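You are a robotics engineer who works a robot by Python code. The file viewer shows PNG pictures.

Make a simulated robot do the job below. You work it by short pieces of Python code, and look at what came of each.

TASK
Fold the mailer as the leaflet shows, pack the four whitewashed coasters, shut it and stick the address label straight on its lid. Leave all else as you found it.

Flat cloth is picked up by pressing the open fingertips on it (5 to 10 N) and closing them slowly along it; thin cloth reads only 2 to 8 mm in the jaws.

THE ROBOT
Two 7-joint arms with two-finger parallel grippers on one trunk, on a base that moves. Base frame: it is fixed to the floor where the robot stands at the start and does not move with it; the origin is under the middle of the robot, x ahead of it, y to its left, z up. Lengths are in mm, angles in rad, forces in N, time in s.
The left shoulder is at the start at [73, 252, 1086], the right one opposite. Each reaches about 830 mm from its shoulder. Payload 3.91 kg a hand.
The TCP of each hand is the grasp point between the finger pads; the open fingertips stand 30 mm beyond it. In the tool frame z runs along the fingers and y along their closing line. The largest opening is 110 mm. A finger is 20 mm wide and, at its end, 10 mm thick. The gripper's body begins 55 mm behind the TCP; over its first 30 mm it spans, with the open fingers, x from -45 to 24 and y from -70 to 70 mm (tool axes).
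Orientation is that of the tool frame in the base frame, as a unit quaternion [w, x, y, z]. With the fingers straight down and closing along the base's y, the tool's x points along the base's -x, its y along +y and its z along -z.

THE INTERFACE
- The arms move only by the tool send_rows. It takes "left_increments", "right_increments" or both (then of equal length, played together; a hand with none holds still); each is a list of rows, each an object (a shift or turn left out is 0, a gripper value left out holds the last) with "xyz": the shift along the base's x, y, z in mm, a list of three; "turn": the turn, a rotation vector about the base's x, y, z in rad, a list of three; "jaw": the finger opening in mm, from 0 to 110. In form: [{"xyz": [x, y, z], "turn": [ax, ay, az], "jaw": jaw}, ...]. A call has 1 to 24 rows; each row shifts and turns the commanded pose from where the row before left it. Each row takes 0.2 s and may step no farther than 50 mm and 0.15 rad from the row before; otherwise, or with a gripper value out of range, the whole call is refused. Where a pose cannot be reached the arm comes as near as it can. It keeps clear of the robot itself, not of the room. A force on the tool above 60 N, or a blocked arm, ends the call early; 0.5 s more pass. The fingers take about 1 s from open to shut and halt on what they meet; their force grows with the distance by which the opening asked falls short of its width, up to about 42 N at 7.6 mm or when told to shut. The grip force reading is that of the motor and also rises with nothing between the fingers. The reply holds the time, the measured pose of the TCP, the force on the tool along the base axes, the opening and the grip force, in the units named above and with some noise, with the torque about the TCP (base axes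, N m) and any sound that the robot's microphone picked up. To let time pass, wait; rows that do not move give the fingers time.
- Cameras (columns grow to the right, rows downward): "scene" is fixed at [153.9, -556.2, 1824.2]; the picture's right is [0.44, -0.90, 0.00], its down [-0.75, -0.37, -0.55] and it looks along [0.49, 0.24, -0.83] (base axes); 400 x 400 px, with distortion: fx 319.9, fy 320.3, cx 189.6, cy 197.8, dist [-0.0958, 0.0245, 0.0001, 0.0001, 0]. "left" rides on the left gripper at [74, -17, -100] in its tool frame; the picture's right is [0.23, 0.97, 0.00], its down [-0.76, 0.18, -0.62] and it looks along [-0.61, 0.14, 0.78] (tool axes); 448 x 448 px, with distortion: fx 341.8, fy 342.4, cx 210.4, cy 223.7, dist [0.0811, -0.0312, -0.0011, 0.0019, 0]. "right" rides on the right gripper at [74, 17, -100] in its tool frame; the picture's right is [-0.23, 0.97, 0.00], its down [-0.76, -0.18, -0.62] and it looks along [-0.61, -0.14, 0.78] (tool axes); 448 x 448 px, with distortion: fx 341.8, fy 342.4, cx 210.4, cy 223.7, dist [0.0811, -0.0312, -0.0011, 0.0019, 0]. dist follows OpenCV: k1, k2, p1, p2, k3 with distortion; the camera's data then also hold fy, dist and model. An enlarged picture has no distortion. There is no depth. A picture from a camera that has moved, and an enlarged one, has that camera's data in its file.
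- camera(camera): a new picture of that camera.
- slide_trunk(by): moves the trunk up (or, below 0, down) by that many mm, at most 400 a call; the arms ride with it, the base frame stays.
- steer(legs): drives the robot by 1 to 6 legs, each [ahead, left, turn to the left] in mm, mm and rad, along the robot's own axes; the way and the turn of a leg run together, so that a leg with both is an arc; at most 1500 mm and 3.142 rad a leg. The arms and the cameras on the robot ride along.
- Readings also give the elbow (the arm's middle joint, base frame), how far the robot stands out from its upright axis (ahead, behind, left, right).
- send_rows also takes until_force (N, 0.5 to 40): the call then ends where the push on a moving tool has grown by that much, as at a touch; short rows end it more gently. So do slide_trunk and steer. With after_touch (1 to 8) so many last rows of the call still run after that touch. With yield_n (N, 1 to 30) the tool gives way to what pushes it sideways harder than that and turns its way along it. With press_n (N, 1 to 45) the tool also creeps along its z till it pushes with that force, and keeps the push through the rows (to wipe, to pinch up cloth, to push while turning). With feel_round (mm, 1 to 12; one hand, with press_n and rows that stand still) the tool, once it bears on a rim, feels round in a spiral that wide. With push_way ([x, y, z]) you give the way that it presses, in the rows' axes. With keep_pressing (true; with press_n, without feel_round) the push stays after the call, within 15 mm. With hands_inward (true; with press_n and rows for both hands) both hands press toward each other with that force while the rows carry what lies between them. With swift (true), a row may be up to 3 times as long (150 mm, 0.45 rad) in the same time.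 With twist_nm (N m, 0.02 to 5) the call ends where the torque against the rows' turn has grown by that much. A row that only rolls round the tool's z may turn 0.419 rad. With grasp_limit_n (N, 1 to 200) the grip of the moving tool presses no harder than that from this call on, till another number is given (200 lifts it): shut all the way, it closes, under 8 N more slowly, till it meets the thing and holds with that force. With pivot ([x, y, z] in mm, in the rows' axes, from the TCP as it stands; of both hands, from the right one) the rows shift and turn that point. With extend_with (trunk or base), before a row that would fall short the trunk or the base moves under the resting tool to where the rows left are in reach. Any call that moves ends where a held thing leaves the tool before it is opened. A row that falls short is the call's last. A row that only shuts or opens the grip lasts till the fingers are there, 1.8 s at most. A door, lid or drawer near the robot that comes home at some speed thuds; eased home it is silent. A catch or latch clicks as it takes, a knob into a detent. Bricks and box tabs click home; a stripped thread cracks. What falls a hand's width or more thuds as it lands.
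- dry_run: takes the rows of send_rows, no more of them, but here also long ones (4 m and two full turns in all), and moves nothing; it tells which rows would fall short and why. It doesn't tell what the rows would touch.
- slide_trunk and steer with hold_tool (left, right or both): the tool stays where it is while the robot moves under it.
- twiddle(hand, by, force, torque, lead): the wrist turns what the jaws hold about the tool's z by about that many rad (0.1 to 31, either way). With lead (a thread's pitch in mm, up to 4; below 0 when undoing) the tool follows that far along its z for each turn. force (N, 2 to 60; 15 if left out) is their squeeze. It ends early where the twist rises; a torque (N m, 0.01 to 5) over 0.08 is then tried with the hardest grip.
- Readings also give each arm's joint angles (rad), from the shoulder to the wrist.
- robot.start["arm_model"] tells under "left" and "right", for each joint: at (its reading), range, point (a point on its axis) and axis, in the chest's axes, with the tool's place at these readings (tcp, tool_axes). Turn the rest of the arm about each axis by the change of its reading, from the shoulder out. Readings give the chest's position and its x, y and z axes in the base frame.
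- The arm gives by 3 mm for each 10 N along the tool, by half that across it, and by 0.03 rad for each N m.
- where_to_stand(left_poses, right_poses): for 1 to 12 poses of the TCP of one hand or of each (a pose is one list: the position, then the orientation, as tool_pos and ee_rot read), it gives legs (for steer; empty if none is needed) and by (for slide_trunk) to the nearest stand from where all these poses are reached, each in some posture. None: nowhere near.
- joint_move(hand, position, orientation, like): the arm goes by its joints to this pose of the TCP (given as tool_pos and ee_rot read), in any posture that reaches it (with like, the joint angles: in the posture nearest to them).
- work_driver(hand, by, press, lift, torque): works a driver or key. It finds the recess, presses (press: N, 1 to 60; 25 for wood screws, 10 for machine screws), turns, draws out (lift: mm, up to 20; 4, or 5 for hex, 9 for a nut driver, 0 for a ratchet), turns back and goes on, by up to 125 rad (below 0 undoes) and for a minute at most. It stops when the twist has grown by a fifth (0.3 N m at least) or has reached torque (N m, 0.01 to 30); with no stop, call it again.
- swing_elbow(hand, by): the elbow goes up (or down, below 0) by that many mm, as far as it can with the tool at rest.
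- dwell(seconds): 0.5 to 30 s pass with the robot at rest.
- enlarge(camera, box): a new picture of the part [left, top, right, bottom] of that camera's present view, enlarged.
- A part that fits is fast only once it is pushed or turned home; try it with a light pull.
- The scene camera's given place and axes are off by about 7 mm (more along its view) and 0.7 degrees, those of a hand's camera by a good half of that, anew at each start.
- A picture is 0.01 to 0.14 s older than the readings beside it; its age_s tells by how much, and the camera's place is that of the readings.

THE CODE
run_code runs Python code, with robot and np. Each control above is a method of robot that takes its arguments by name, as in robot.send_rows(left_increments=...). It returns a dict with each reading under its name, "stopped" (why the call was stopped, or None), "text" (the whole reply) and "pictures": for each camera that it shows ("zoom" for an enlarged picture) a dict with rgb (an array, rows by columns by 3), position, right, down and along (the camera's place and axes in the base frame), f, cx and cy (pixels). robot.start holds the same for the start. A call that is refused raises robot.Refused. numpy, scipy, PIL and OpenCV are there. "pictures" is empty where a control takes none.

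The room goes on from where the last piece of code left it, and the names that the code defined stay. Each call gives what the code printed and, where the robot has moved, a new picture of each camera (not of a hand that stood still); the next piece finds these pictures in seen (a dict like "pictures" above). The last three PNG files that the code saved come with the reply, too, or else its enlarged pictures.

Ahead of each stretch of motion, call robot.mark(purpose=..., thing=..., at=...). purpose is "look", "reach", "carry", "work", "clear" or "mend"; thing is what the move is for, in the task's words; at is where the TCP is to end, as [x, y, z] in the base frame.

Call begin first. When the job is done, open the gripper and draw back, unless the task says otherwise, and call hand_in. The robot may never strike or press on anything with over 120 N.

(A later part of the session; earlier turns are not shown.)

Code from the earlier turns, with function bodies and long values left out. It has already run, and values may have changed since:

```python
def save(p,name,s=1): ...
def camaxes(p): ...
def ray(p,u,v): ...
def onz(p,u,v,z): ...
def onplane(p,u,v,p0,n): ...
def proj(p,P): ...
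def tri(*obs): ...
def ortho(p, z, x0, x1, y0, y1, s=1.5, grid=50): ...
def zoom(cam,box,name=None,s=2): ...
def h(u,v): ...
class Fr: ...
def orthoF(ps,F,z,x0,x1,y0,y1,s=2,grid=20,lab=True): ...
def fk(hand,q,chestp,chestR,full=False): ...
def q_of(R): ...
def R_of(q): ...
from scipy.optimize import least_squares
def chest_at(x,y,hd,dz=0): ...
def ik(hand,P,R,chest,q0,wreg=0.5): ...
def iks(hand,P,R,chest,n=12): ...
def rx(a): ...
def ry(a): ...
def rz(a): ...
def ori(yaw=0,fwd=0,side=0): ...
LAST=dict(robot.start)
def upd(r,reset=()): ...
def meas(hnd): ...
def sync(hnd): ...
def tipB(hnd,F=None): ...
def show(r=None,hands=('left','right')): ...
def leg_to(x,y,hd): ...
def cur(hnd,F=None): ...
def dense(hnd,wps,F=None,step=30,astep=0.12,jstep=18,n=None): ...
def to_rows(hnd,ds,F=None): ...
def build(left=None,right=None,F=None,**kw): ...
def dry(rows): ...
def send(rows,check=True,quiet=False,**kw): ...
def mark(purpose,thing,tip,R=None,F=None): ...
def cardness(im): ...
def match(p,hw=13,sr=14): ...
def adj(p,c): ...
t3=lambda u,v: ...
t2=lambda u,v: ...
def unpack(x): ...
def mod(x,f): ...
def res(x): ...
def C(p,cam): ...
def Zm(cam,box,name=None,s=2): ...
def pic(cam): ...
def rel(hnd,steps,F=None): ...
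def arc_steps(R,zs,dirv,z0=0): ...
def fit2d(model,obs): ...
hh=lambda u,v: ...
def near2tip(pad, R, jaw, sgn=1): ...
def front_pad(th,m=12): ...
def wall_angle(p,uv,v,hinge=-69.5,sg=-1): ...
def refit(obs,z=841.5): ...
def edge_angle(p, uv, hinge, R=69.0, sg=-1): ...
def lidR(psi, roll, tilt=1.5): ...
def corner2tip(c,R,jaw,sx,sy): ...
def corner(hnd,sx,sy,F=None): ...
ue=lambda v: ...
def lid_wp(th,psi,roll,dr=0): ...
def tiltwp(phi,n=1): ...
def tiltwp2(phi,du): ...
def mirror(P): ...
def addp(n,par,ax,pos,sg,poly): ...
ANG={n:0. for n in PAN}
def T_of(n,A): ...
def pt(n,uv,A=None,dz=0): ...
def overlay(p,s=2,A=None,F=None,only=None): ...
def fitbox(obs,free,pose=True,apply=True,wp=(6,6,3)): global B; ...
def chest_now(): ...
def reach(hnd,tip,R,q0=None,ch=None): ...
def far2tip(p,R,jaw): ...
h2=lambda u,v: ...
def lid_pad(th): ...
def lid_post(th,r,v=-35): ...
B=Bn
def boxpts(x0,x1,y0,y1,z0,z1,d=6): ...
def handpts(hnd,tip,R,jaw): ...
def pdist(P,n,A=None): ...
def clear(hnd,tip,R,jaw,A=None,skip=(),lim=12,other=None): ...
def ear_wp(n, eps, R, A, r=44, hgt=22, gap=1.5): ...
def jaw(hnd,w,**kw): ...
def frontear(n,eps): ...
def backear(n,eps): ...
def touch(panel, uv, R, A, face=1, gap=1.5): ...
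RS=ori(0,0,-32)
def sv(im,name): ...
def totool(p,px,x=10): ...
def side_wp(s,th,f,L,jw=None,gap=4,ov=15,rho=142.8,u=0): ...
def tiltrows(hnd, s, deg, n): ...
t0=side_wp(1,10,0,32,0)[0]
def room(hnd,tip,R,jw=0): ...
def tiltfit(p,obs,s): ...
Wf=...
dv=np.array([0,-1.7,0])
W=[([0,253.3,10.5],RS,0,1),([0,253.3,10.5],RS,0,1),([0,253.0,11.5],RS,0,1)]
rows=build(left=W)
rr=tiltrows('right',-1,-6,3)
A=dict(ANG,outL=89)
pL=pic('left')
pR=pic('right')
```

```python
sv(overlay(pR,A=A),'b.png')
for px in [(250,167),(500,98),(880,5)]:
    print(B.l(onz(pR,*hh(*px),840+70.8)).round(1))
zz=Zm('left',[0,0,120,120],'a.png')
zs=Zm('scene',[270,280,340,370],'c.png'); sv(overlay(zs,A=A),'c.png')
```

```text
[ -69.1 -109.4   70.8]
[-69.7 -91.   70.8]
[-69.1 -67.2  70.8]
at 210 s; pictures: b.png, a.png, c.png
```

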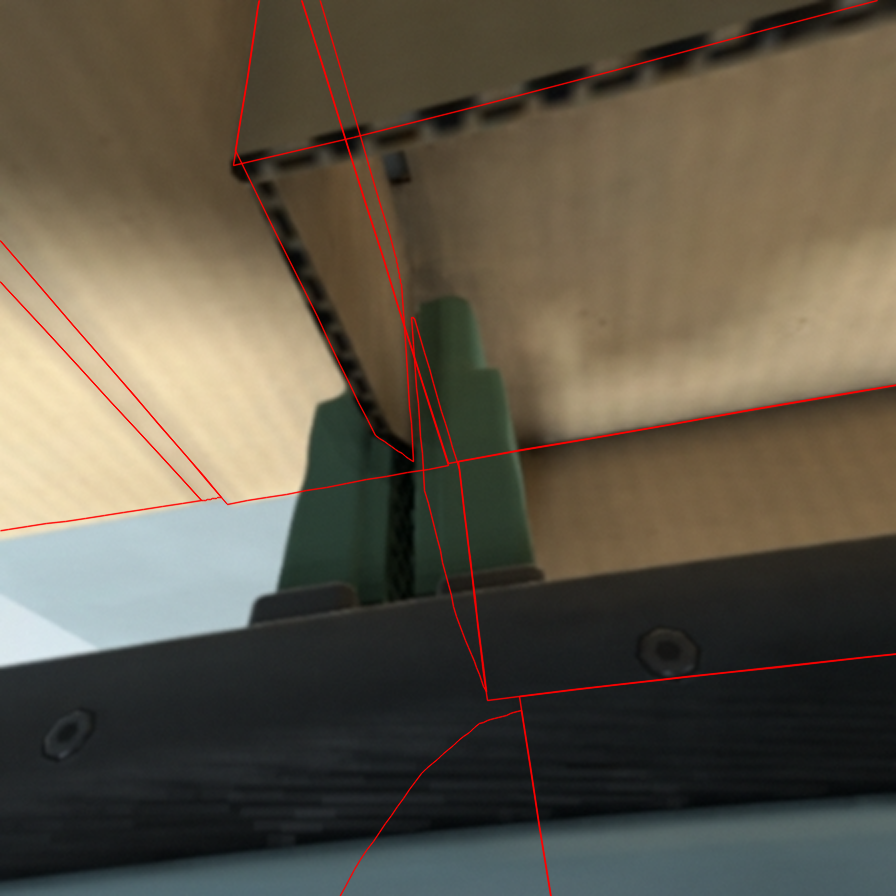

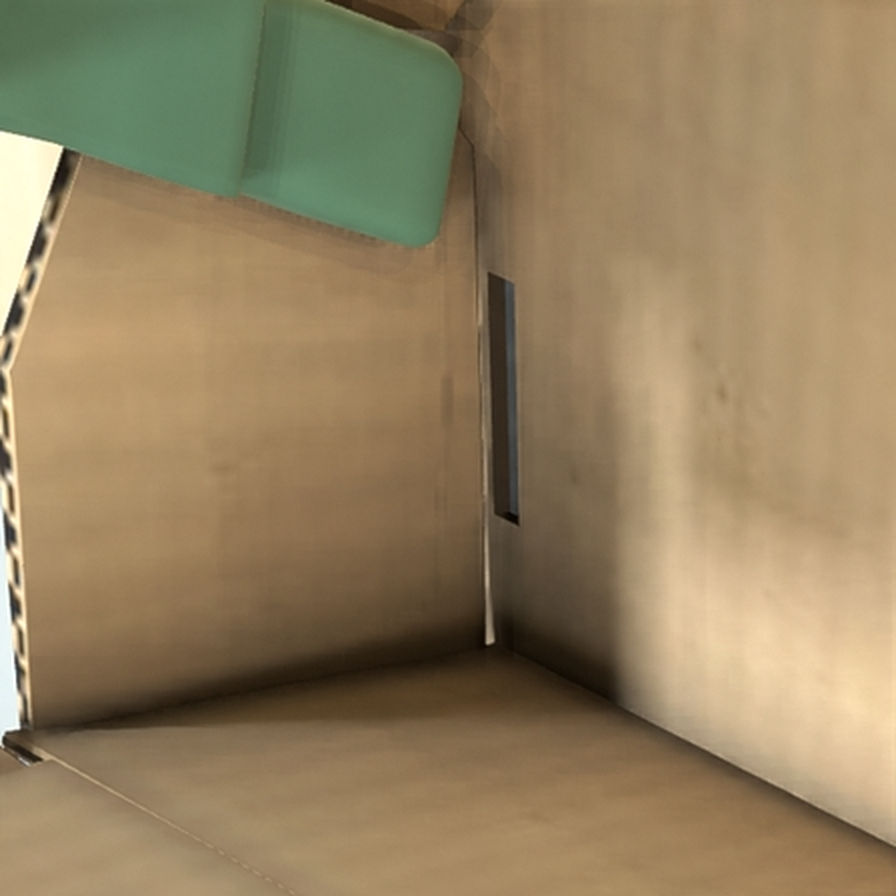

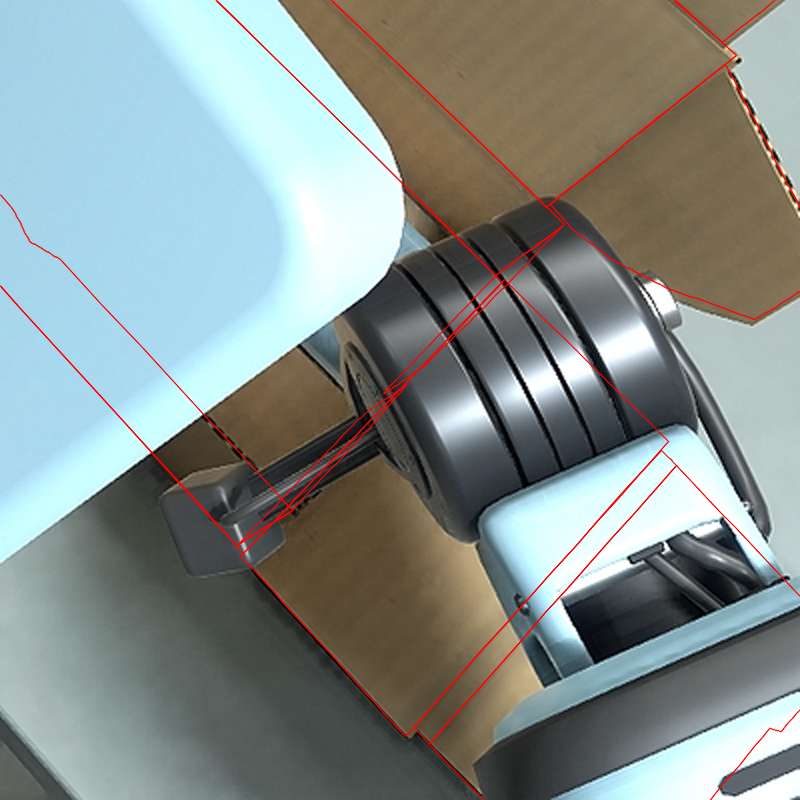

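```python
dv=np.array([0,-0.5,0])
SEQ=[(8,32,0),(20,32,7),(33,32,17),(46,32,29),(59,31,41),(72,29,52),(85,26,57),(98,22,57),(111,17,53),(124,12,48)]
W=[]
for f,L,j in SEQ:
    t,R,j,A=side_wp(1,90,f,L,j); W.append((t+dv,R,j,1)); print(f,t.round(1),j,side_wp(1,90,f,L)[2],clear('left',t,R,j,A,lim=6))
rows=build(left=W)
mark('work','mailer left inner wall',W[-1][0],W[-1][1])
r=send(rows); show(None,('right',))
pL=pic('left'); sv(overlay(pL,A=A),'a.png')
```

```text
8 [  0.  115.3 124.5] 0.0 4.5 ['fing-innL:1']
20 [  0.  106.9 120.1] 7.0 17.9 ['fing-innL:1']
33 [  0.   99.7 112.2] 17.0 31.4 ['fing-innL:1']
46 [  0.   94.7 101.4] 29.0 43.2 ['fing-innL:1']
59 [ 0. 92. 89.] 41.0 52.1 ['fing-outL:5', 'fing-ridL:2', 'fing-innL:1']
72 [ 0.  92.4 77.9] 52.0 56.6 ['fing-outL:2', 'fing-ridL:4', 'fing-innL:1']
85 [ 0.  92.5 68.1] 57.0 58.0 ['fing-efL:4', 'fing-ebL:4', 'fing-outL:5', 'fing-innL:1']
98 [ 0.  92.9 59.8] 57.0 56.8 ['fing-efL:4', 'fing-ebL:4', 'fing-outL:6', 'fing-innL:1']
111 [ 0.  93.5 52.7] 53.0 53.2 ['fing-efL:4', 'fing-ebL:4', 'fing-outL:5', 'fing-innL:1']
124 [ 0.  95.5 46.2] 48.0 48.1 ['fing-efL:4', 'fing-ebL:4', 'fing-outL:5', 'fing-innL:1']
stopped: None ["left joints allow a turn about the tool's z of: [1.047, -5.411]"]
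  left tip [-0.6 95.3 46.3] z [-0.   -0.21 -0.98] y [-0.01  0.98 -0.21] F [-0.4 -0.1  3.3] jaw 48.3 g 0.2 q [ 2.1   0.24 -1.51  1.63 -1.52  1.42 -1.8 ]
  right tip [   5.5 -110.4   16.1] z [ 0.26  0.   -0.97] y [-0.02  1.   -0.  ] F [-1.  -0.1 10.2] jaw 2.5 g 42.1 q [ 2.12  1.   -1.64  2.17  1.3  -1.43  1.23]
at 212 s; pictures: scene, left, a.png
```

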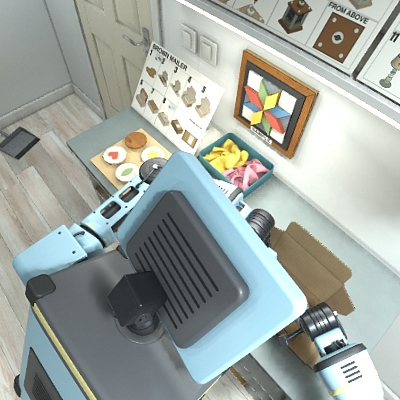

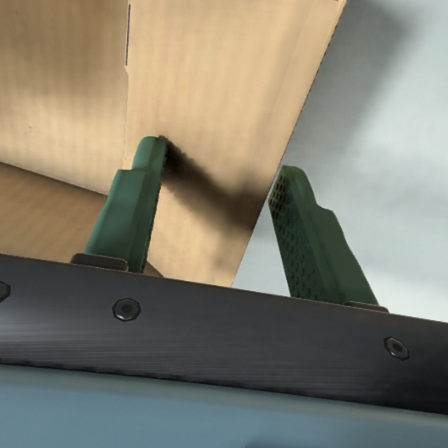

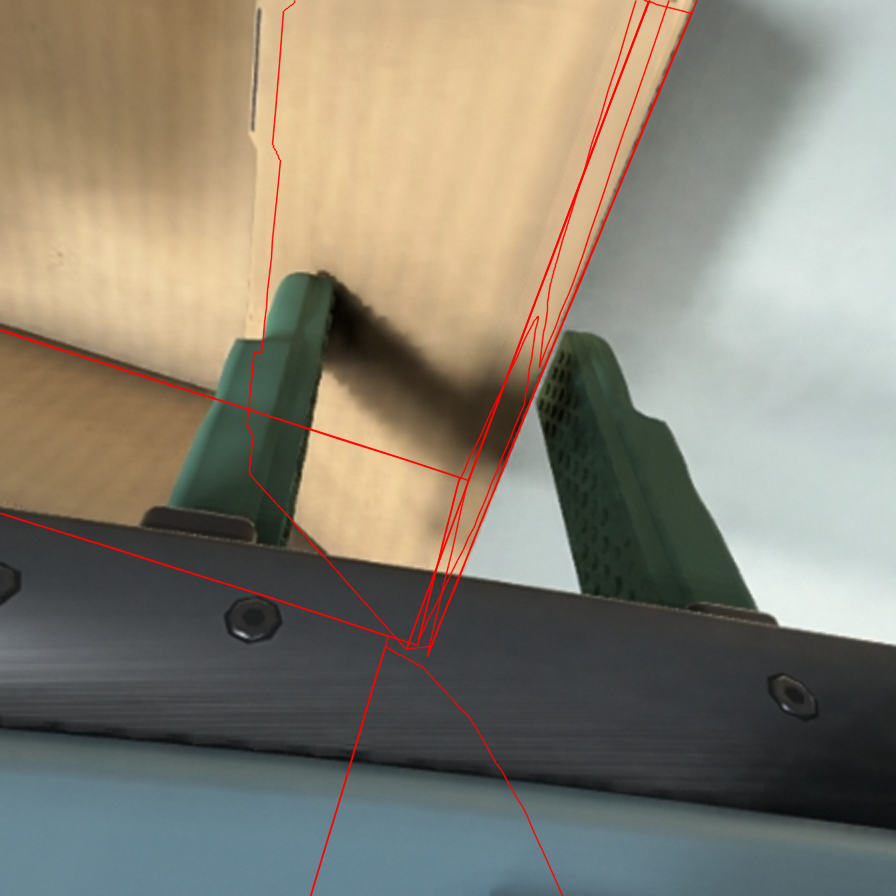

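```python
W=[]
for f,L,j in [(137,8,41),(150,4,33),(162,1,25)]:
    t,R,j,A=side_wp(1,90,f,L,j); W.append((t+dv-[0,0,2],R,j,1))
R0=ori(0,0,0)
W+=[([0,108,26],R0,19,1),([0,110,25],R0,13,1),([0,110.3,25],R0,0,1),([0,110.3,25],R0,0,2)]
rows=build(left=W)
mark('work','mailer left inner wall',W[-1][0],R0)
r=send(rows); show(None,('right',)); print(r['text'][-600:])
A=dict(ANG,outL=90,ridL=90,innL=90,efL=90,ebL=90)
pL=pic('left'); sv(overlay(pL,A=A),'a.png')
```

```text
stopped: None ["left joints allow a turn about the tool's z of: [1.222, -4.712]"]
  left tip [  0.8 104.4  30. ] z [-0.   -0.03 -1.  ] y [-0.    1.   -0.03] F [ 1.4 -4.2 14.4] jaw 17.9 g 39.4 q [ 2.13  0.16 -1.58  1.56 -1.54  1.53 -1.79]
  right tip [   5.5 -110.7   16.1] z [ 0.26  0.   -0.97] y [-0.02  1.   -0.  ] F [ 0.5 -0.3  9.8] jaw 2.5 g 42.2 q [ 2.12  1.   -1.64  2.17  1.3  -1.43  1.23]
1, -0.027]
right_contact_force: [0.3, -0.5, 9.8]
right_mean force: [0.4, -0.7, 9.76]
right_moment: [-0.13, 0.08, -0.11]
right_gripper_width: 2.5
right_finger_force: 42.2
right_joint angles: [2.121, 0.995, -1.641, 2.169, 1.297, -1.428, 1.23]
right_elbow: [189.0, -940.8, 1084.0]
left joints allow a turn about the tool's z of: [1.222, -4.712]
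trunk travel left (down, up): [-348.0, 166.0]
robot x, y, heading: [119.0, -360.3, -0.38]
stands out: [533.0, 307.0, 331.0, 580.0]
chest position: [170.7, -380.1, 1093.6]
chest axes: [[0.7982, -0.3179, -0.5117], [0.37, 0.929, 0.0], [0.4754, -0.1893, 0.8591]]
at 214 s; pictures: scene, left, a.png
```

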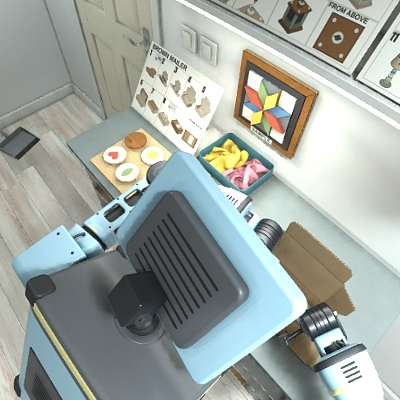

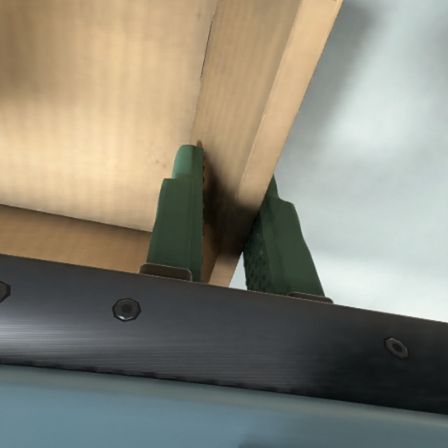

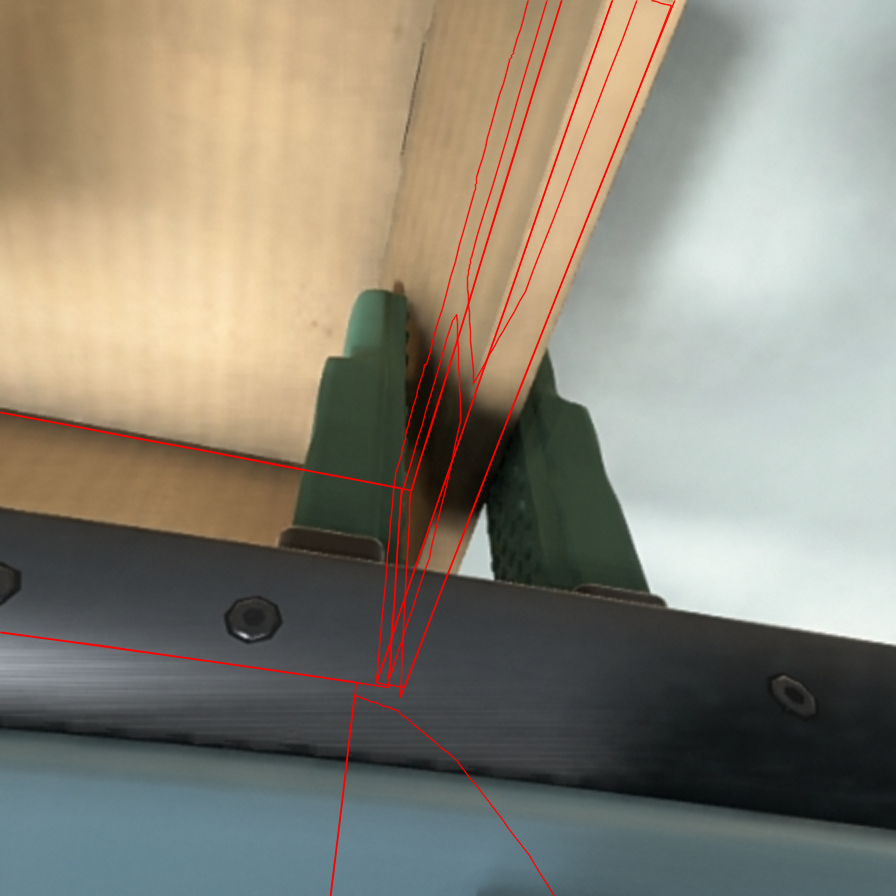

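```python
print(LAST['left_moment'])
def rr(hnd,steps):
    # steps: (dxyz in B, rotvec deg in B[, jaw])
    out=[]
    for s_ in steps:
        row={'xyz':[round(float(a),3) for a in B.d(s_[0])]}
        if len(s_)>1 and s_[1] is not None: row['turn']=[round(float(a),5) for a in B.d(np.radians(s_[1]))]
        if len(s_)>2: row['jaw']=s_[2]
        out.append(row)
    return {hnd:out}
mark('work','mailer left inner wall',[0,110,32],R0)
r=send(rr('left',[([0,-1,3],),([0,-1,3],),([0,0,1],),([0,0,0],),([0,0,0],)])); show(None,('right',)); print(LAST['left_moment'])
pL=pic('left'); sv(overlay(pL,A=A),'a.png')
```

```text
[-0.7, 0.6, 0.01]
stopped: None ["left joints allow a turn about the tool's z of: [1.222, -4.712]"]
  left tip [  0.  108.4  31. ] z [-0.  0. -1.] y [-0.  1.  0.] F [-0.1  3.5  3.1] jaw 8.6 g 26.8 q [ 2.14  0.15 -1.59  1.55 -1.54  1.56 -1.78]
  right tip [   5.6 -110.6   16. ] z [ 0.26  0.01 -0.97] y [-0.02  1.    0.  ] F [ 0.5 -1.  10.2] jaw 2.5 g 42.1 q [ 2.12  1.   -1.64  2.17  1.3  -1.43  1.23]
[0.22, 0.03, 0.25]
at 215 s; pictures: scene, left, a.png
```

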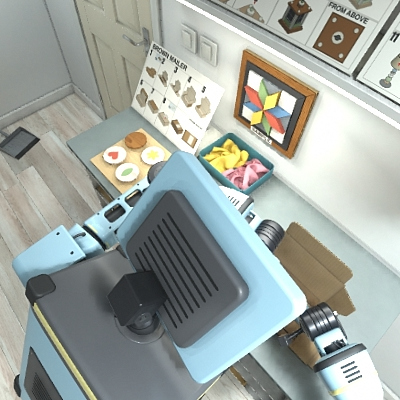

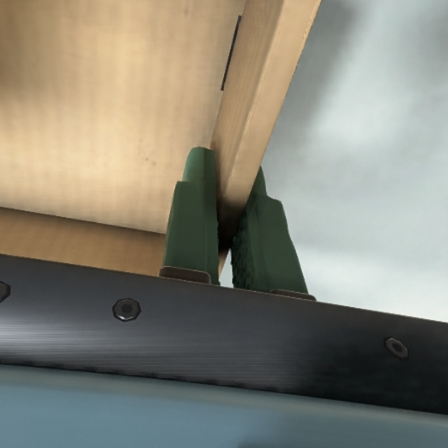

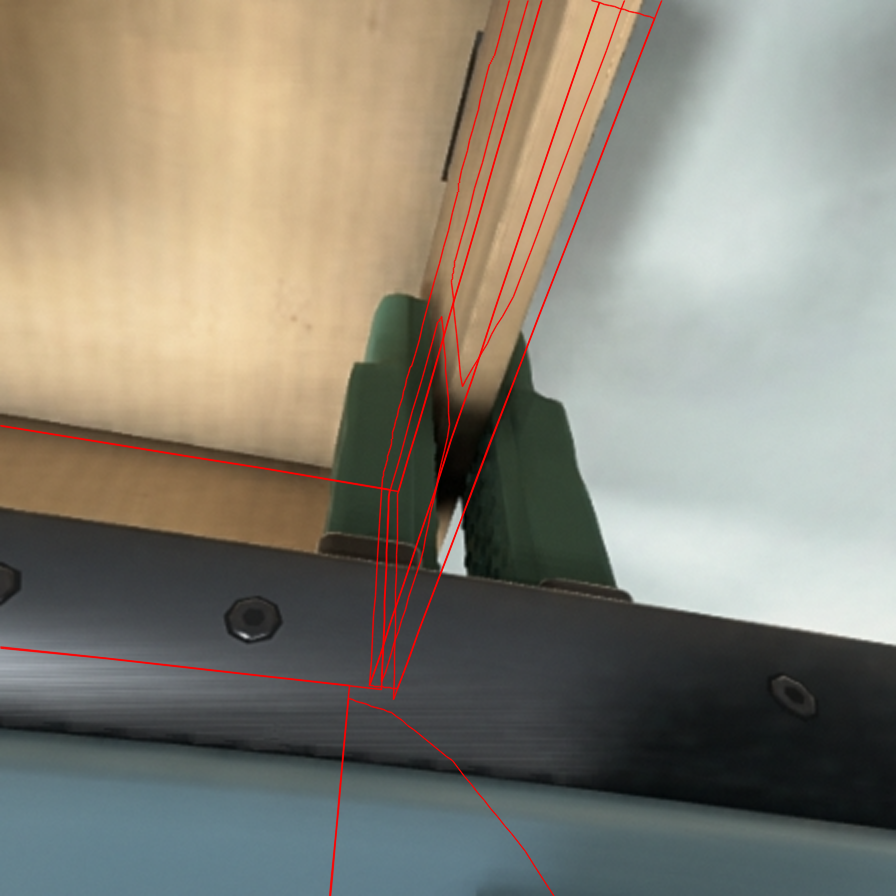

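```python
print([l for l in r['text'].split('\n') if not l.startswith(('left_','right_'))], list(r.keys()))
z1=Zm('left',[180,0,300,120],'a.png')
mark('work','mailer left inner wall',[0,109,27],R0)
r=send(rr('left',[([0,0,-2.5],),([0,0,-2.5],),([0,0,-2],),([0,0,0],),([0,0,0],)])); show(None,('right',)); print(LAST['left_moment'])
z2=Zm('left',[180,0,300,120],'b.png')
```

```text
['t: 214.7', "left joints allow a turn about the tool's z of: [1.222, -4.712]", 'trunk travel left (down, up): [-348.0, 166.0]', 'robot x, y, heading: [119.0, -360.2, -0.38]', 'stands out: [532.0, 307.0, 327.0, 580.0]', 'chest position: [171.4, -379.9, 1093.5]', 'chest axes: [[0.7979, -0.3178, -0.5123], [0.3698, 0.9291, -0.0004], [0.4761, -0.1891, 0.8588]]'] ['stopped', 'text', 't', 'left_tool_pos', 'left_ee_rot', 'left_contact_force', 'left_mean force', 'left_moment', 'left_gripper_width', 'left_finger_force', 'left_joint angles', 'left_elbow', 'right_tool_pos', 'right_ee_rot', 'right_contact_force', 'right_mean force', 'right_moment', 'right_gripper_width', 'right_finger_force', 'right_joint angles', 'right_elbow', "left joints allow a turn about the tool's z of", 'trunk travel left (down, up)', 'robot x, y, heading', 'stands out', 'chest position', 'chest axes', 'pictures']
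stopped: None ["left joints allow a turn about the tool's z of: [1.222, -4.712]"]
  left tip [  0.  108.4  31. ] z [-0.  0. -1.] y [-0.  1.  0.] F [-0.3  3.8 15.8] jaw 8.6 g 27.2 q [ 2.14  0.14 -1.59  1.55 -1.54  1.56 -1.78]
  right tip [   5.6 -110.7   16. ] z [ 0.26  0.01 -0.97] y [-0.02  1.    0.  ] F [ 2.4 -1.8 10.4] jaw 2.5 g 42.8 q [ 2.12  1.   -1.64  2.17  1.3  -1.43  1.23]
[0.17, 0.08, 0.13]
at 216 s; pictures: scene, a.png, b.png
```

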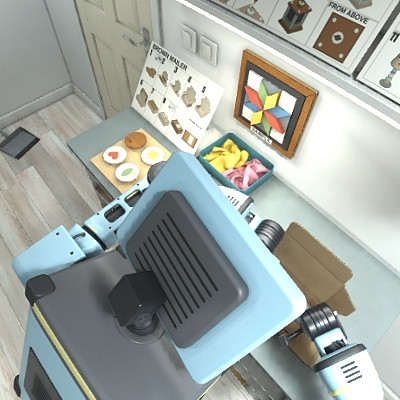

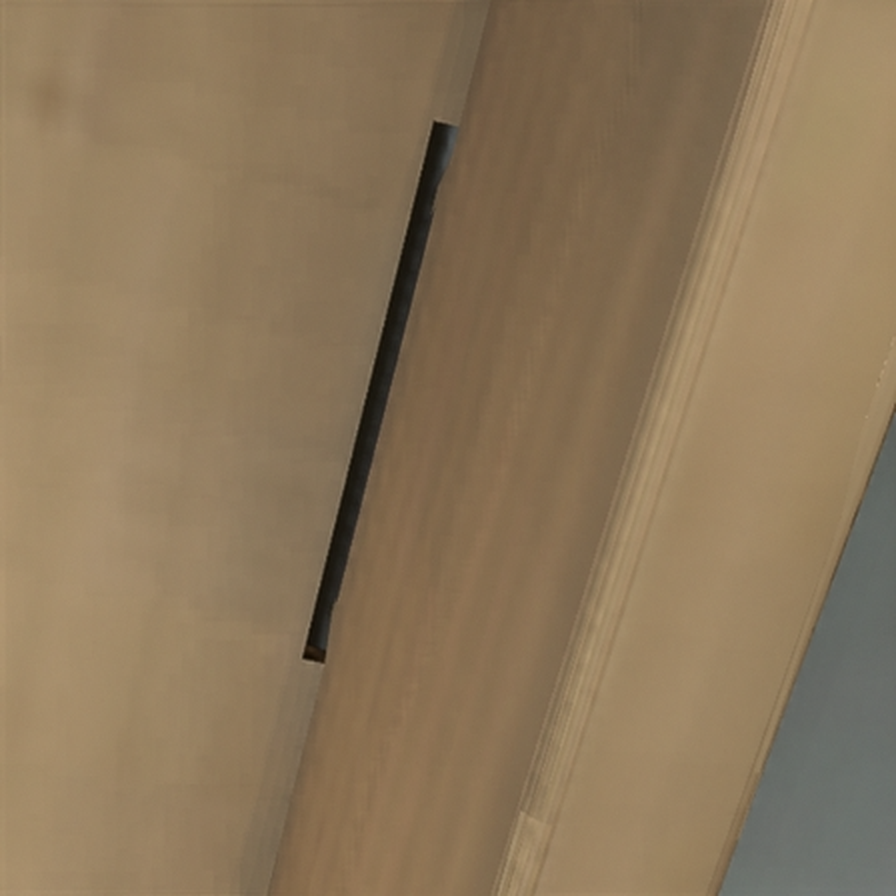

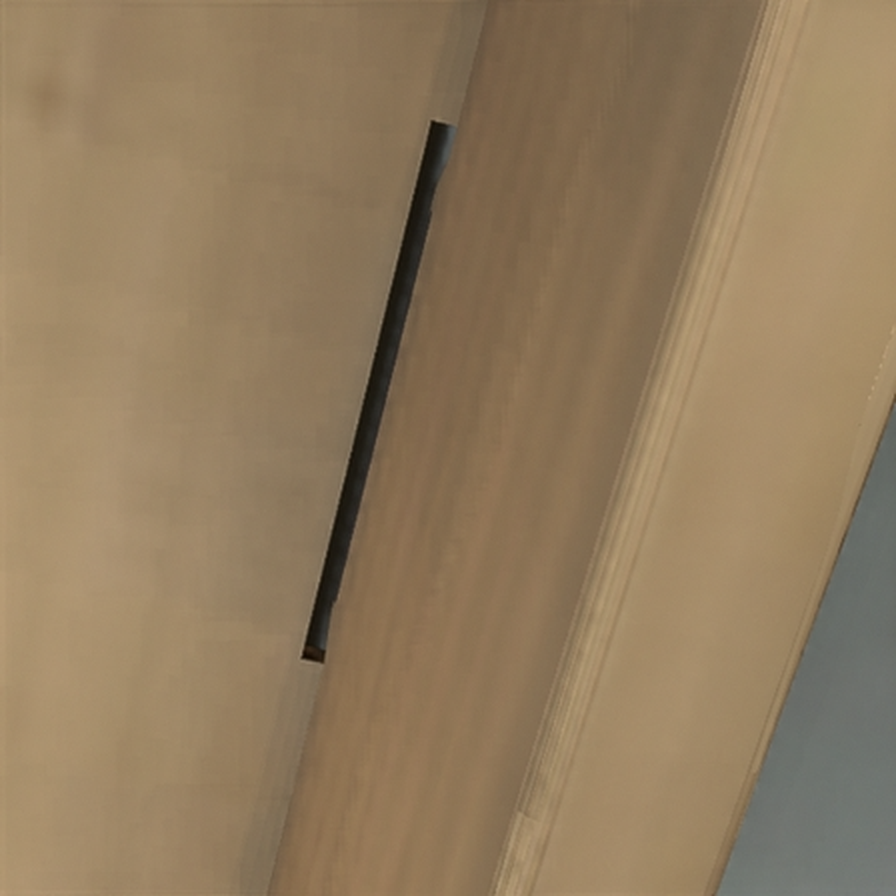

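```python
pL=pic('left'); p_,R_=meas('left')
for px in [(60,262),(224,287),(400,315)]:
    o,d=ray(pL,*px); o=R_.T@(o-p_); d=R_.T@d
    print(px,[ (o+d*(zz_-o[2])/d[2]).round(1).tolist() for zz_ in (-55,-60)])
A=dict(ANG,outL=90,ridL=70,innL=110,efL=90,ebL=90)
for fw,t in ((0,[0,108.4,31]),(18,[6.5,108.6,32]),(35,[12,109,35]),(35,[12,109,22]),(35,[12,109,16])):
    R=ori(0,fw,0); print(fw,t,clear('left',t,R,9,A,lim=12,other=('right',)+cur('right')),reach('left',t,R))
zs=Zm('scene',[180,170,300,290],'c.png')
```

```text
(60, 262) [[24.2, -38.0, -55.0], [29.8, -36.2, -60.0]]
(224, 287) [[24.0, -8.1, -55.0], [29.6, -9.8, -60.0]]
(400, 315) [[23.9, 28.5, -55.0], [29.5, 22.6, -60.0]]
0 [0, 108.4, 31] ['fing-efL:2', 'fing-ebL:2', 'fing-outL:1', 'fing-ridL:2', 'fing-innL:4'] (array([ 2.23,  0.14, -1.69,  1.55, -1.45,  1.47, -1.79]), np.float64(0.0), np.float64(0.54))
18 [6.5, 108.6, 32] ['fing-efL:3', 'fing-ebL:3', 'fing-outL:1', 'fing-ridL:0', 'fing-innL:3'] (array([ 2.24,  0.18, -1.72,  1.79, -1.78,  1.42, -1.55]), np.float64(0.0), np.float64(0.58))
35 [12, 109, 35] ['fing-efL:3', 'fing-ebL:3', 'fing-outL:0', 'fing-ridL:0', 'fing-innL:3'] (array([ 2.27,  0.16, -1.81,  1.96, -2.11,  1.45, -1.3 ]), np.float64(0.0), np.float64(0.55))
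35 [12, 109, 22] ['fing-efL:3', 'fing-ebL:3', 'fing-outL:0', 'fing-ridL:0', 'fing-innL:3', 'body-efL:10', 'body-outL:7', 'body-ridL:5', 'body-innL:5'] (array([ 2.25,  0.16, -1.83,  1.96, -2.14,  1.44, -1.29]), np.float64(0.0), np.float64(0.56))
35 [12, 109, 16] ['fing-floor:9', 'fing-efL:3', 'fing-ebL:3', 'fing-outL:0', 'fing-ridL:0', 'fing-innL:3', 'fing-table:10', 'body-front:11', 'body-efL:4', 'body-outL:2', 'body-ridL:1', 'body-innL:1'] (array([ 2.23,  0.16, -1.83,  1.95, -2.15,  1.44, -1.29]), np.float64(0.0), np.float64(0.56))
at 216 s; pictures: c.png
```

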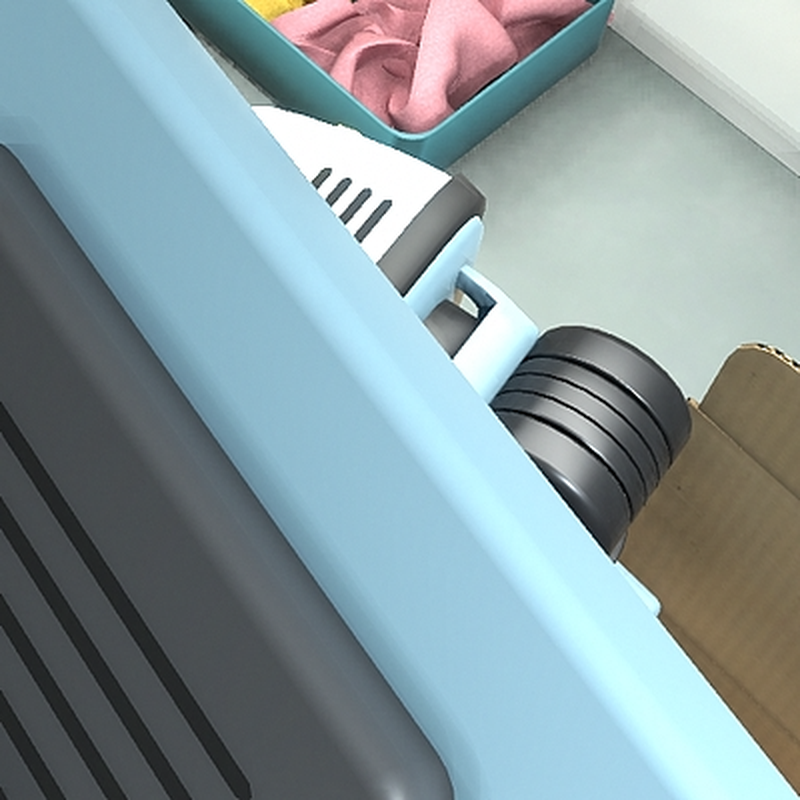

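```python
mark('work','mailer left inner wall',[0,109,31],R0)
r=send(rr('left',[([0,0,3],None,0),([0,0.3,3],),([0,0,0],),([0,0,0],)]),grasp_limit_n=9); show(None,('right',))
z2=Zm('left',[180,0,300,120],'b.png')
```

```text
stopped: None ["left joints allow a turn about the tool's z of: [1.222, -4.712]"]
  left tip [  0.2 108.3  31. ] z [-0.    0.01 -1.  ] y [-0.    1.    0.01] F [-3.4  2.5  6.7] jaw 8.6 g 26.6 q [ 2.14  0.14 -1.59  1.55 -1.54  1.56 -1.78]
  right tip [   5.5 -110.8   16. ] z [ 0.26  0.01 -0.97] y [-0.02  1.    0.  ] F [ 2.1 -1.4  8.8] jaw 2.5 g 41.9 q [ 2.12  1.   -1.64  2.17  1.3  -1.43  1.23]
at 217 s; pictures: scene, b.png
```

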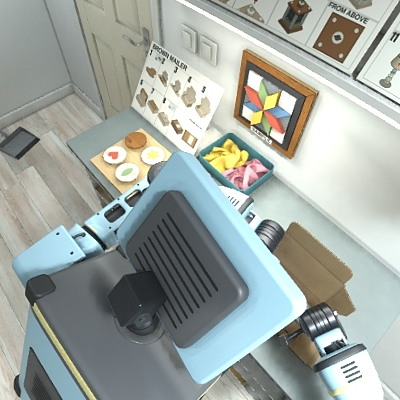

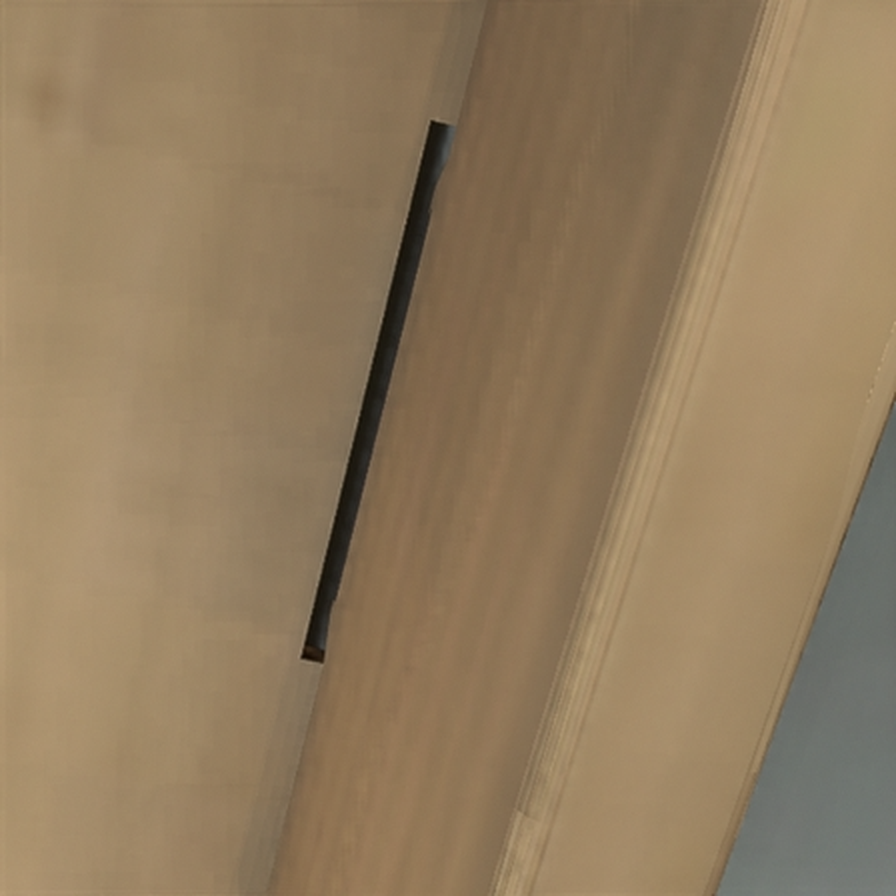

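```python
r=jaw('left',7.3); show(r)
z2=Zm('left',[180,0,300,120],'b.png')
```

```text
stopped: None ["left joints allow a turn about the tool's z of: [1.222, -4.712]"]
  left tip [  0.3 108.3  31.3] z [-0.    0.01 -1.  ] y [-0.01  1.    0.01] F [-0.2  0.9 -0.9] jaw 8.6 g 27.2 q [ 2.14  0.14 -1.59  1.55 -1.54  1.56 -1.78]
  right tip [   5.6 -110.9   16. ] z [ 0.26  0.01 -0.97] y [-0.02  1.    0.  ] F [-0.7 -1.2  9.6] jaw 2.5 g 42.0 q [ 2.12  1.   -1.64  2.17  1.3  -1.43  1.23]
at 218 s; pictures: scene, b.png
```

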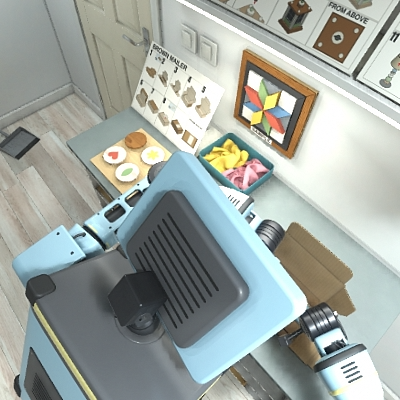

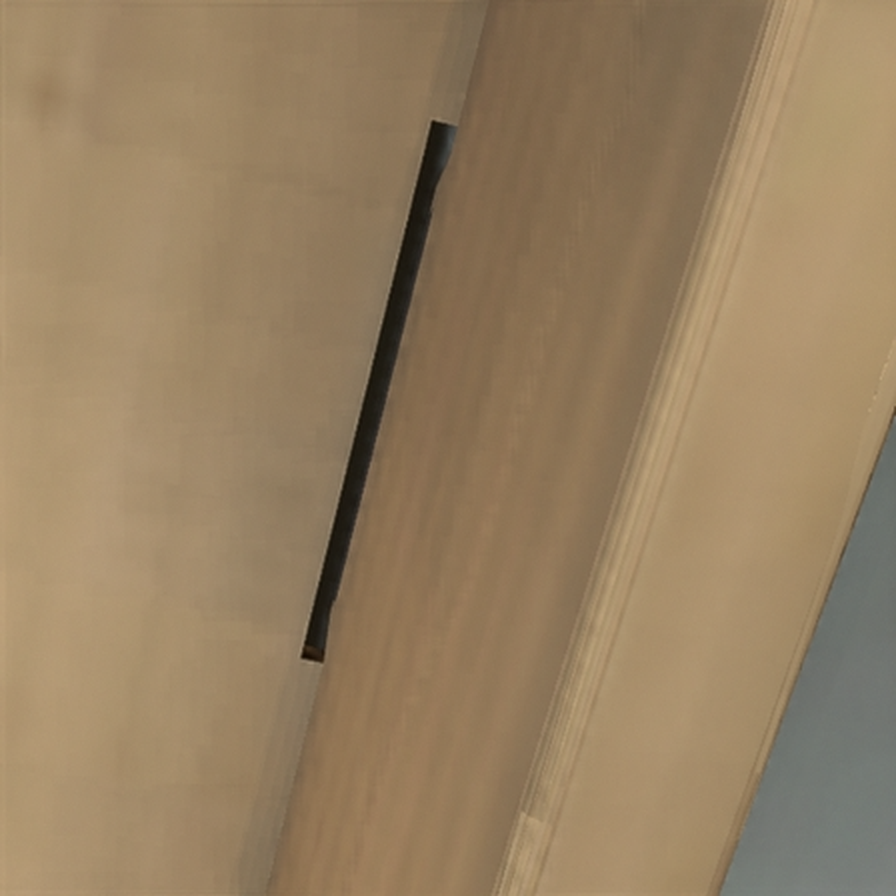

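```python
def pitch_tip(fw,dz,v=108.5): 
    a=np.radians(fw); return [21*np.sin(a),v,52-21*np.cos(a)-dz]
mark('work','mailer left inner wall',[12,108.5,17],ori(0,35,0))
r=send(build(left=[(pitch_tip(fw,dz),ori(0,fw,0),None,1) for fw,dz in((5,1.5),(11,3.5),(17,5.5))])); show(None,('right',)); print(LAST['left_moment'])
pL=pic('left'); sv(overlay(pL,A=A),'a.png')
```

```text
stopped: None ["left joints allow a turn about the tool's z of: [1.396, -4.887]", 'heard: click, click']
  left tip [  8.  108.7  27.8] z [ 0.29 -0.   -0.96] y [ 0.  1. -0.] F [2.7 3.3 9.5] jaw 9.5 g 9.8 q [ 2.18  0.18 -1.66  1.78 -1.82  1.47 -1.58]
  right tip [   5.6 -110.9   16. ] z [ 0.26  0.01 -0.97] y [-0.02  1.    0.  ] F [ 0.2 -2.4 10.4] jaw 2.5 g 41.7 q [ 2.12  1.   -1.64  2.17  1.3  -1.43  1.23]
[0.17, 0.02, 0.17]
at 219 s; pictures: scene, left, a.png
```

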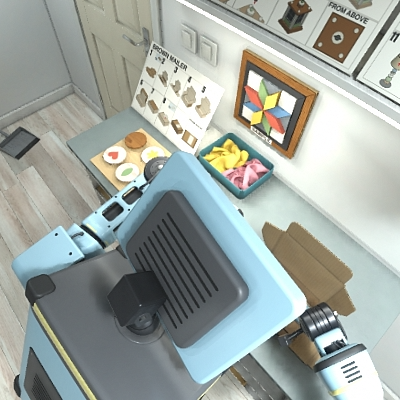

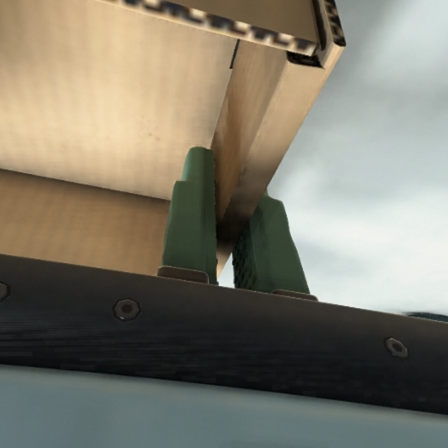

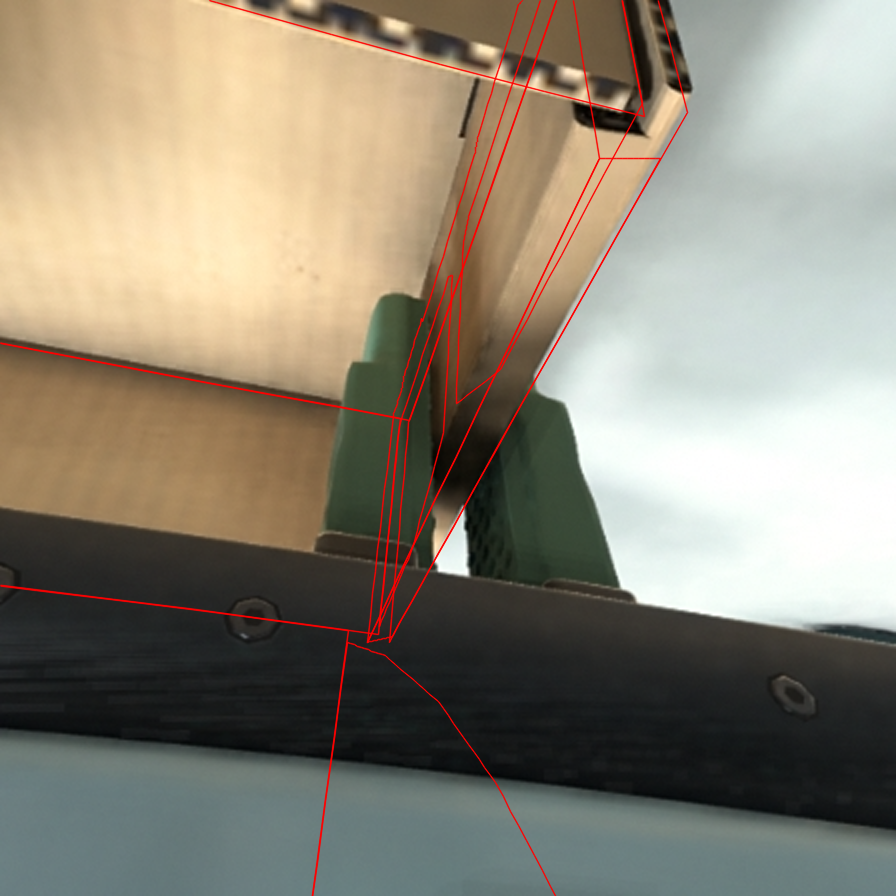

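```python
ANG.update(outL=90,ridL=90,innL=90,efL=90,ebL=90)
mark('work','mailer left side wall',cur('left')[0],cur('left')[1])
r=jaw('left',0,grasp_limit_n=200); show(r)
RSr=ori(0,0,32)
mark('clear','mailer right ears',[-8,-135,100],ori(0,11,8))
r=jaw('right',26); show(r)
pR=pic('right'); sv(overlay(pR),'b.png')
```

```text
stopped: None ["left joints allow a turn about the tool's z of: [1.396, -4.887]"]
  left tip [  8.  108.8  27.7] z [ 0.29  0.   -0.96] y [0. 1. 0.] F [-0.5  4.3 10.3] jaw 8.9 g 42.0 q [ 2.18  0.18 -1.66  1.77 -1.82  1.47 -1.58]
  right tip [   5.6 -110.9   16. ] z [ 0.26  0.01 -0.97] y [-0.02  1.    0.  ] F [ 0.7 -1.7  9.8] jaw 2.5 g 42.1 q [ 2.12  1.   -1.64  2.17  1.3  -1.43  1.23]
stopped: None ["right joints allow a turn about the tool's z of: [1.745, -4.189]"]
  left tip [  9.4 109.2  27.7] z [ 0.29 -0.   -0.96] y [ 0.01  1.   -0.  ] F [-1.4  2.8 10.6] jaw 8.9 g 42.3 q [ 2.18  0.18 -1.66  1.78 -1.82  1.47 -1.58]
  right tip [   6.1 -110.8   15.9] z [ 0.26  0.   -0.97] y [-0.01  1.   -0.  ] F [ 0.4 -0.1 -0.1] jaw 26.0 g 0.2 q [ 2.12  1.   -1.64  2.17  1.3  -1.43  1.23]
at 221 s; pictures: scene, right, b.png
```

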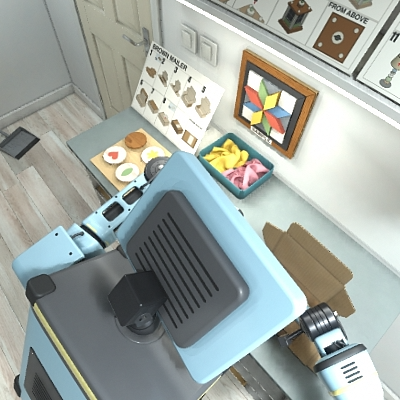

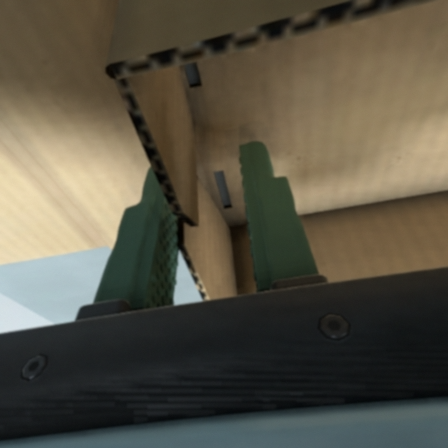

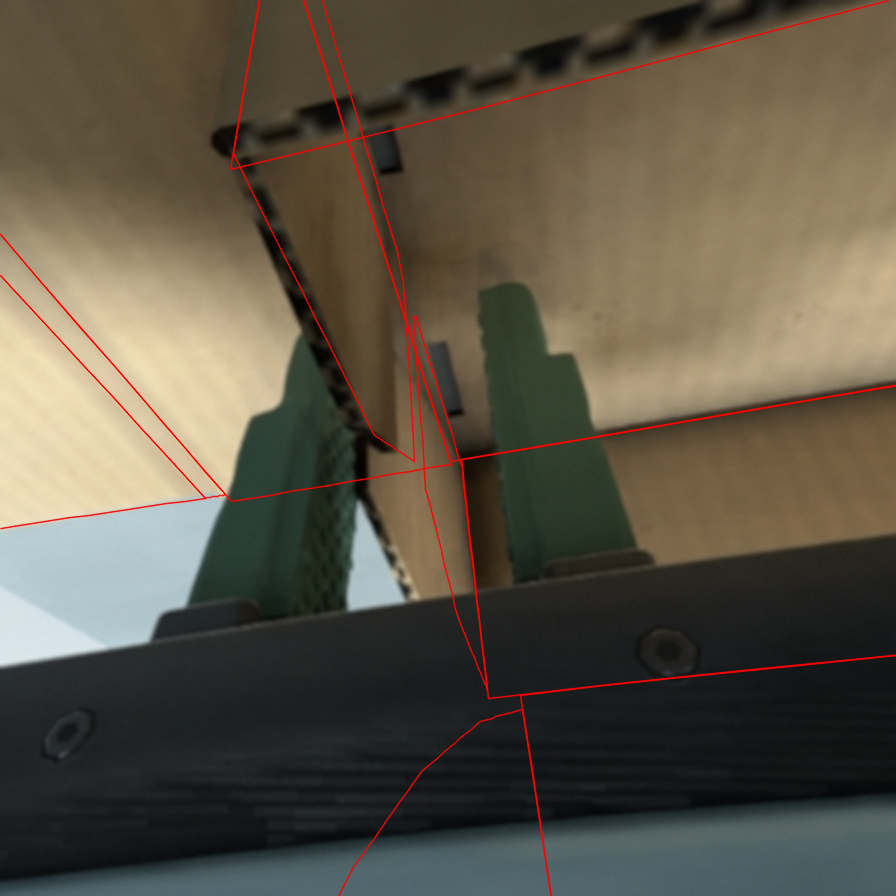

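```python
W=[([-2,-114,45],ori(0,15,0),34,1),([-8,-120,75],ori(0,14,3),34,1),([-8,-140,92],ori(0,12,9),22,1),([-5,-165,95],ori(0,10,16),10,1),([-2,-185,90],ori(0,8,22),0,1)]
for w in W: print(clear('right',w[0],w[1],w[2],other=('left',)+cur('left')[:2]+(9,)))
rows=build(right=W); rows['right'][0]['xyz'][2]+=4
mark('clear','mailer right ears',W[-1][0],W[-1][1])
r=send(rows); show(None,('left',))
pR=pic('right'); sv(overlay(pR),'b.png')
```

```text
[]
[]
[]
[]
[]
stopped: None ["right joints allow a turn about the tool's z of: [2.269, -3.665]"]
  right tip [  -2.9 -184.4   88.5] z [ 0.13  0.38 -0.92] y [-0.01  0.93  0.38] F [ 0.6 -0.1 -0.1] jaw 0.0 g 30.3 q [ 2.11  1.33 -1.43  2.01  1.83 -1.34  0.74]
  left tip [  9.5 109.   27.7] z [ 0.29 -0.01 -0.96] y [ 0.01  1.   -0.  ] F [0.  2.5 8.7] jaw 8.8 g 42.3 q [ 2.18  0.18 -1.66  1.78 -1.82  1.47 -1.58]
at 223 s; pictures: scene, right, b.png
```

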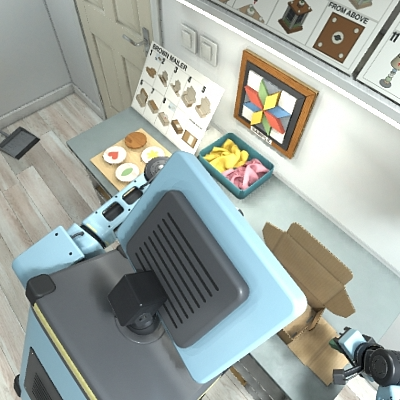

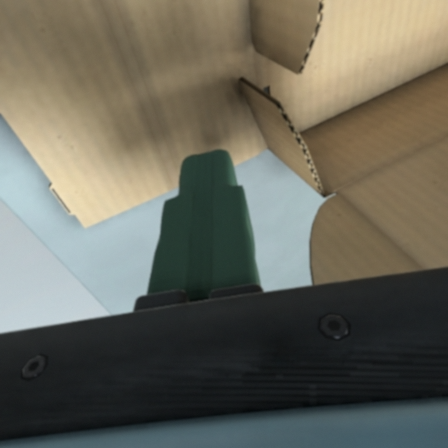

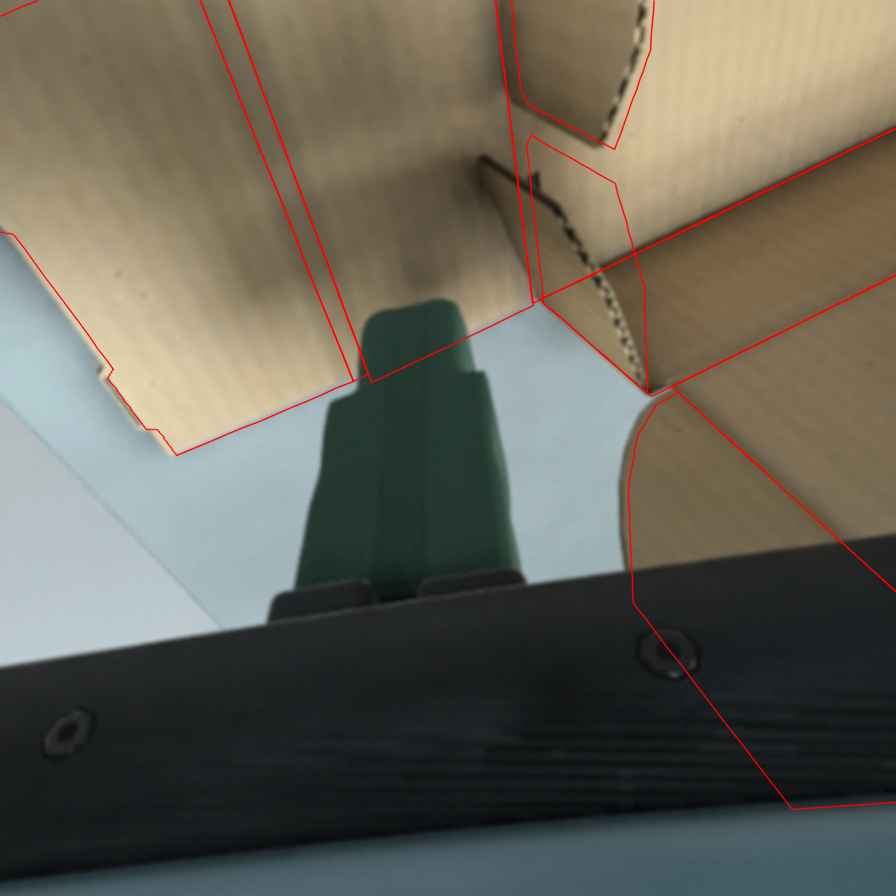

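```python
pS=Zm('scene',[250,200,390,390])
obs=[('innR',(63.5,-257.3),pR,hh(176,457)),('innR',(23,-257.3),pR,hh(110,368)),('ebR',(120.5,-175.5),pR,hh(556,205)),('ebR',(76.5,-175.5),pR,hh(482,158)),('efR',(-120.5,-175.5),pR,hh(600,146)),('efR',(-76.5,-175.5),pR,hh(512,101)),('back',(138,-110.5),pR,hh(652,394)),('outR',(70.8,-113.6),pR,hh(533,303))]
fitbox(obs,['ebR','efR','back'],apply=False)
sv(overlay(pS),'c.png')
```

```text
shift [-3.7 -1.2  0.7] {'ebR': np.float64(75.6), 'efR': np.float64(87.1), 'back': np.float64(90.5)} res [[-0.2, -0.5], [-0.1, 0.4], [0.4, 0.8], [-0.2, -0.4], [-0.3, 0.5], [0.7, 0.5], [-0.3, -1.1], [-0.4, -0.7]]
at 223 s; pictures: c.png
```

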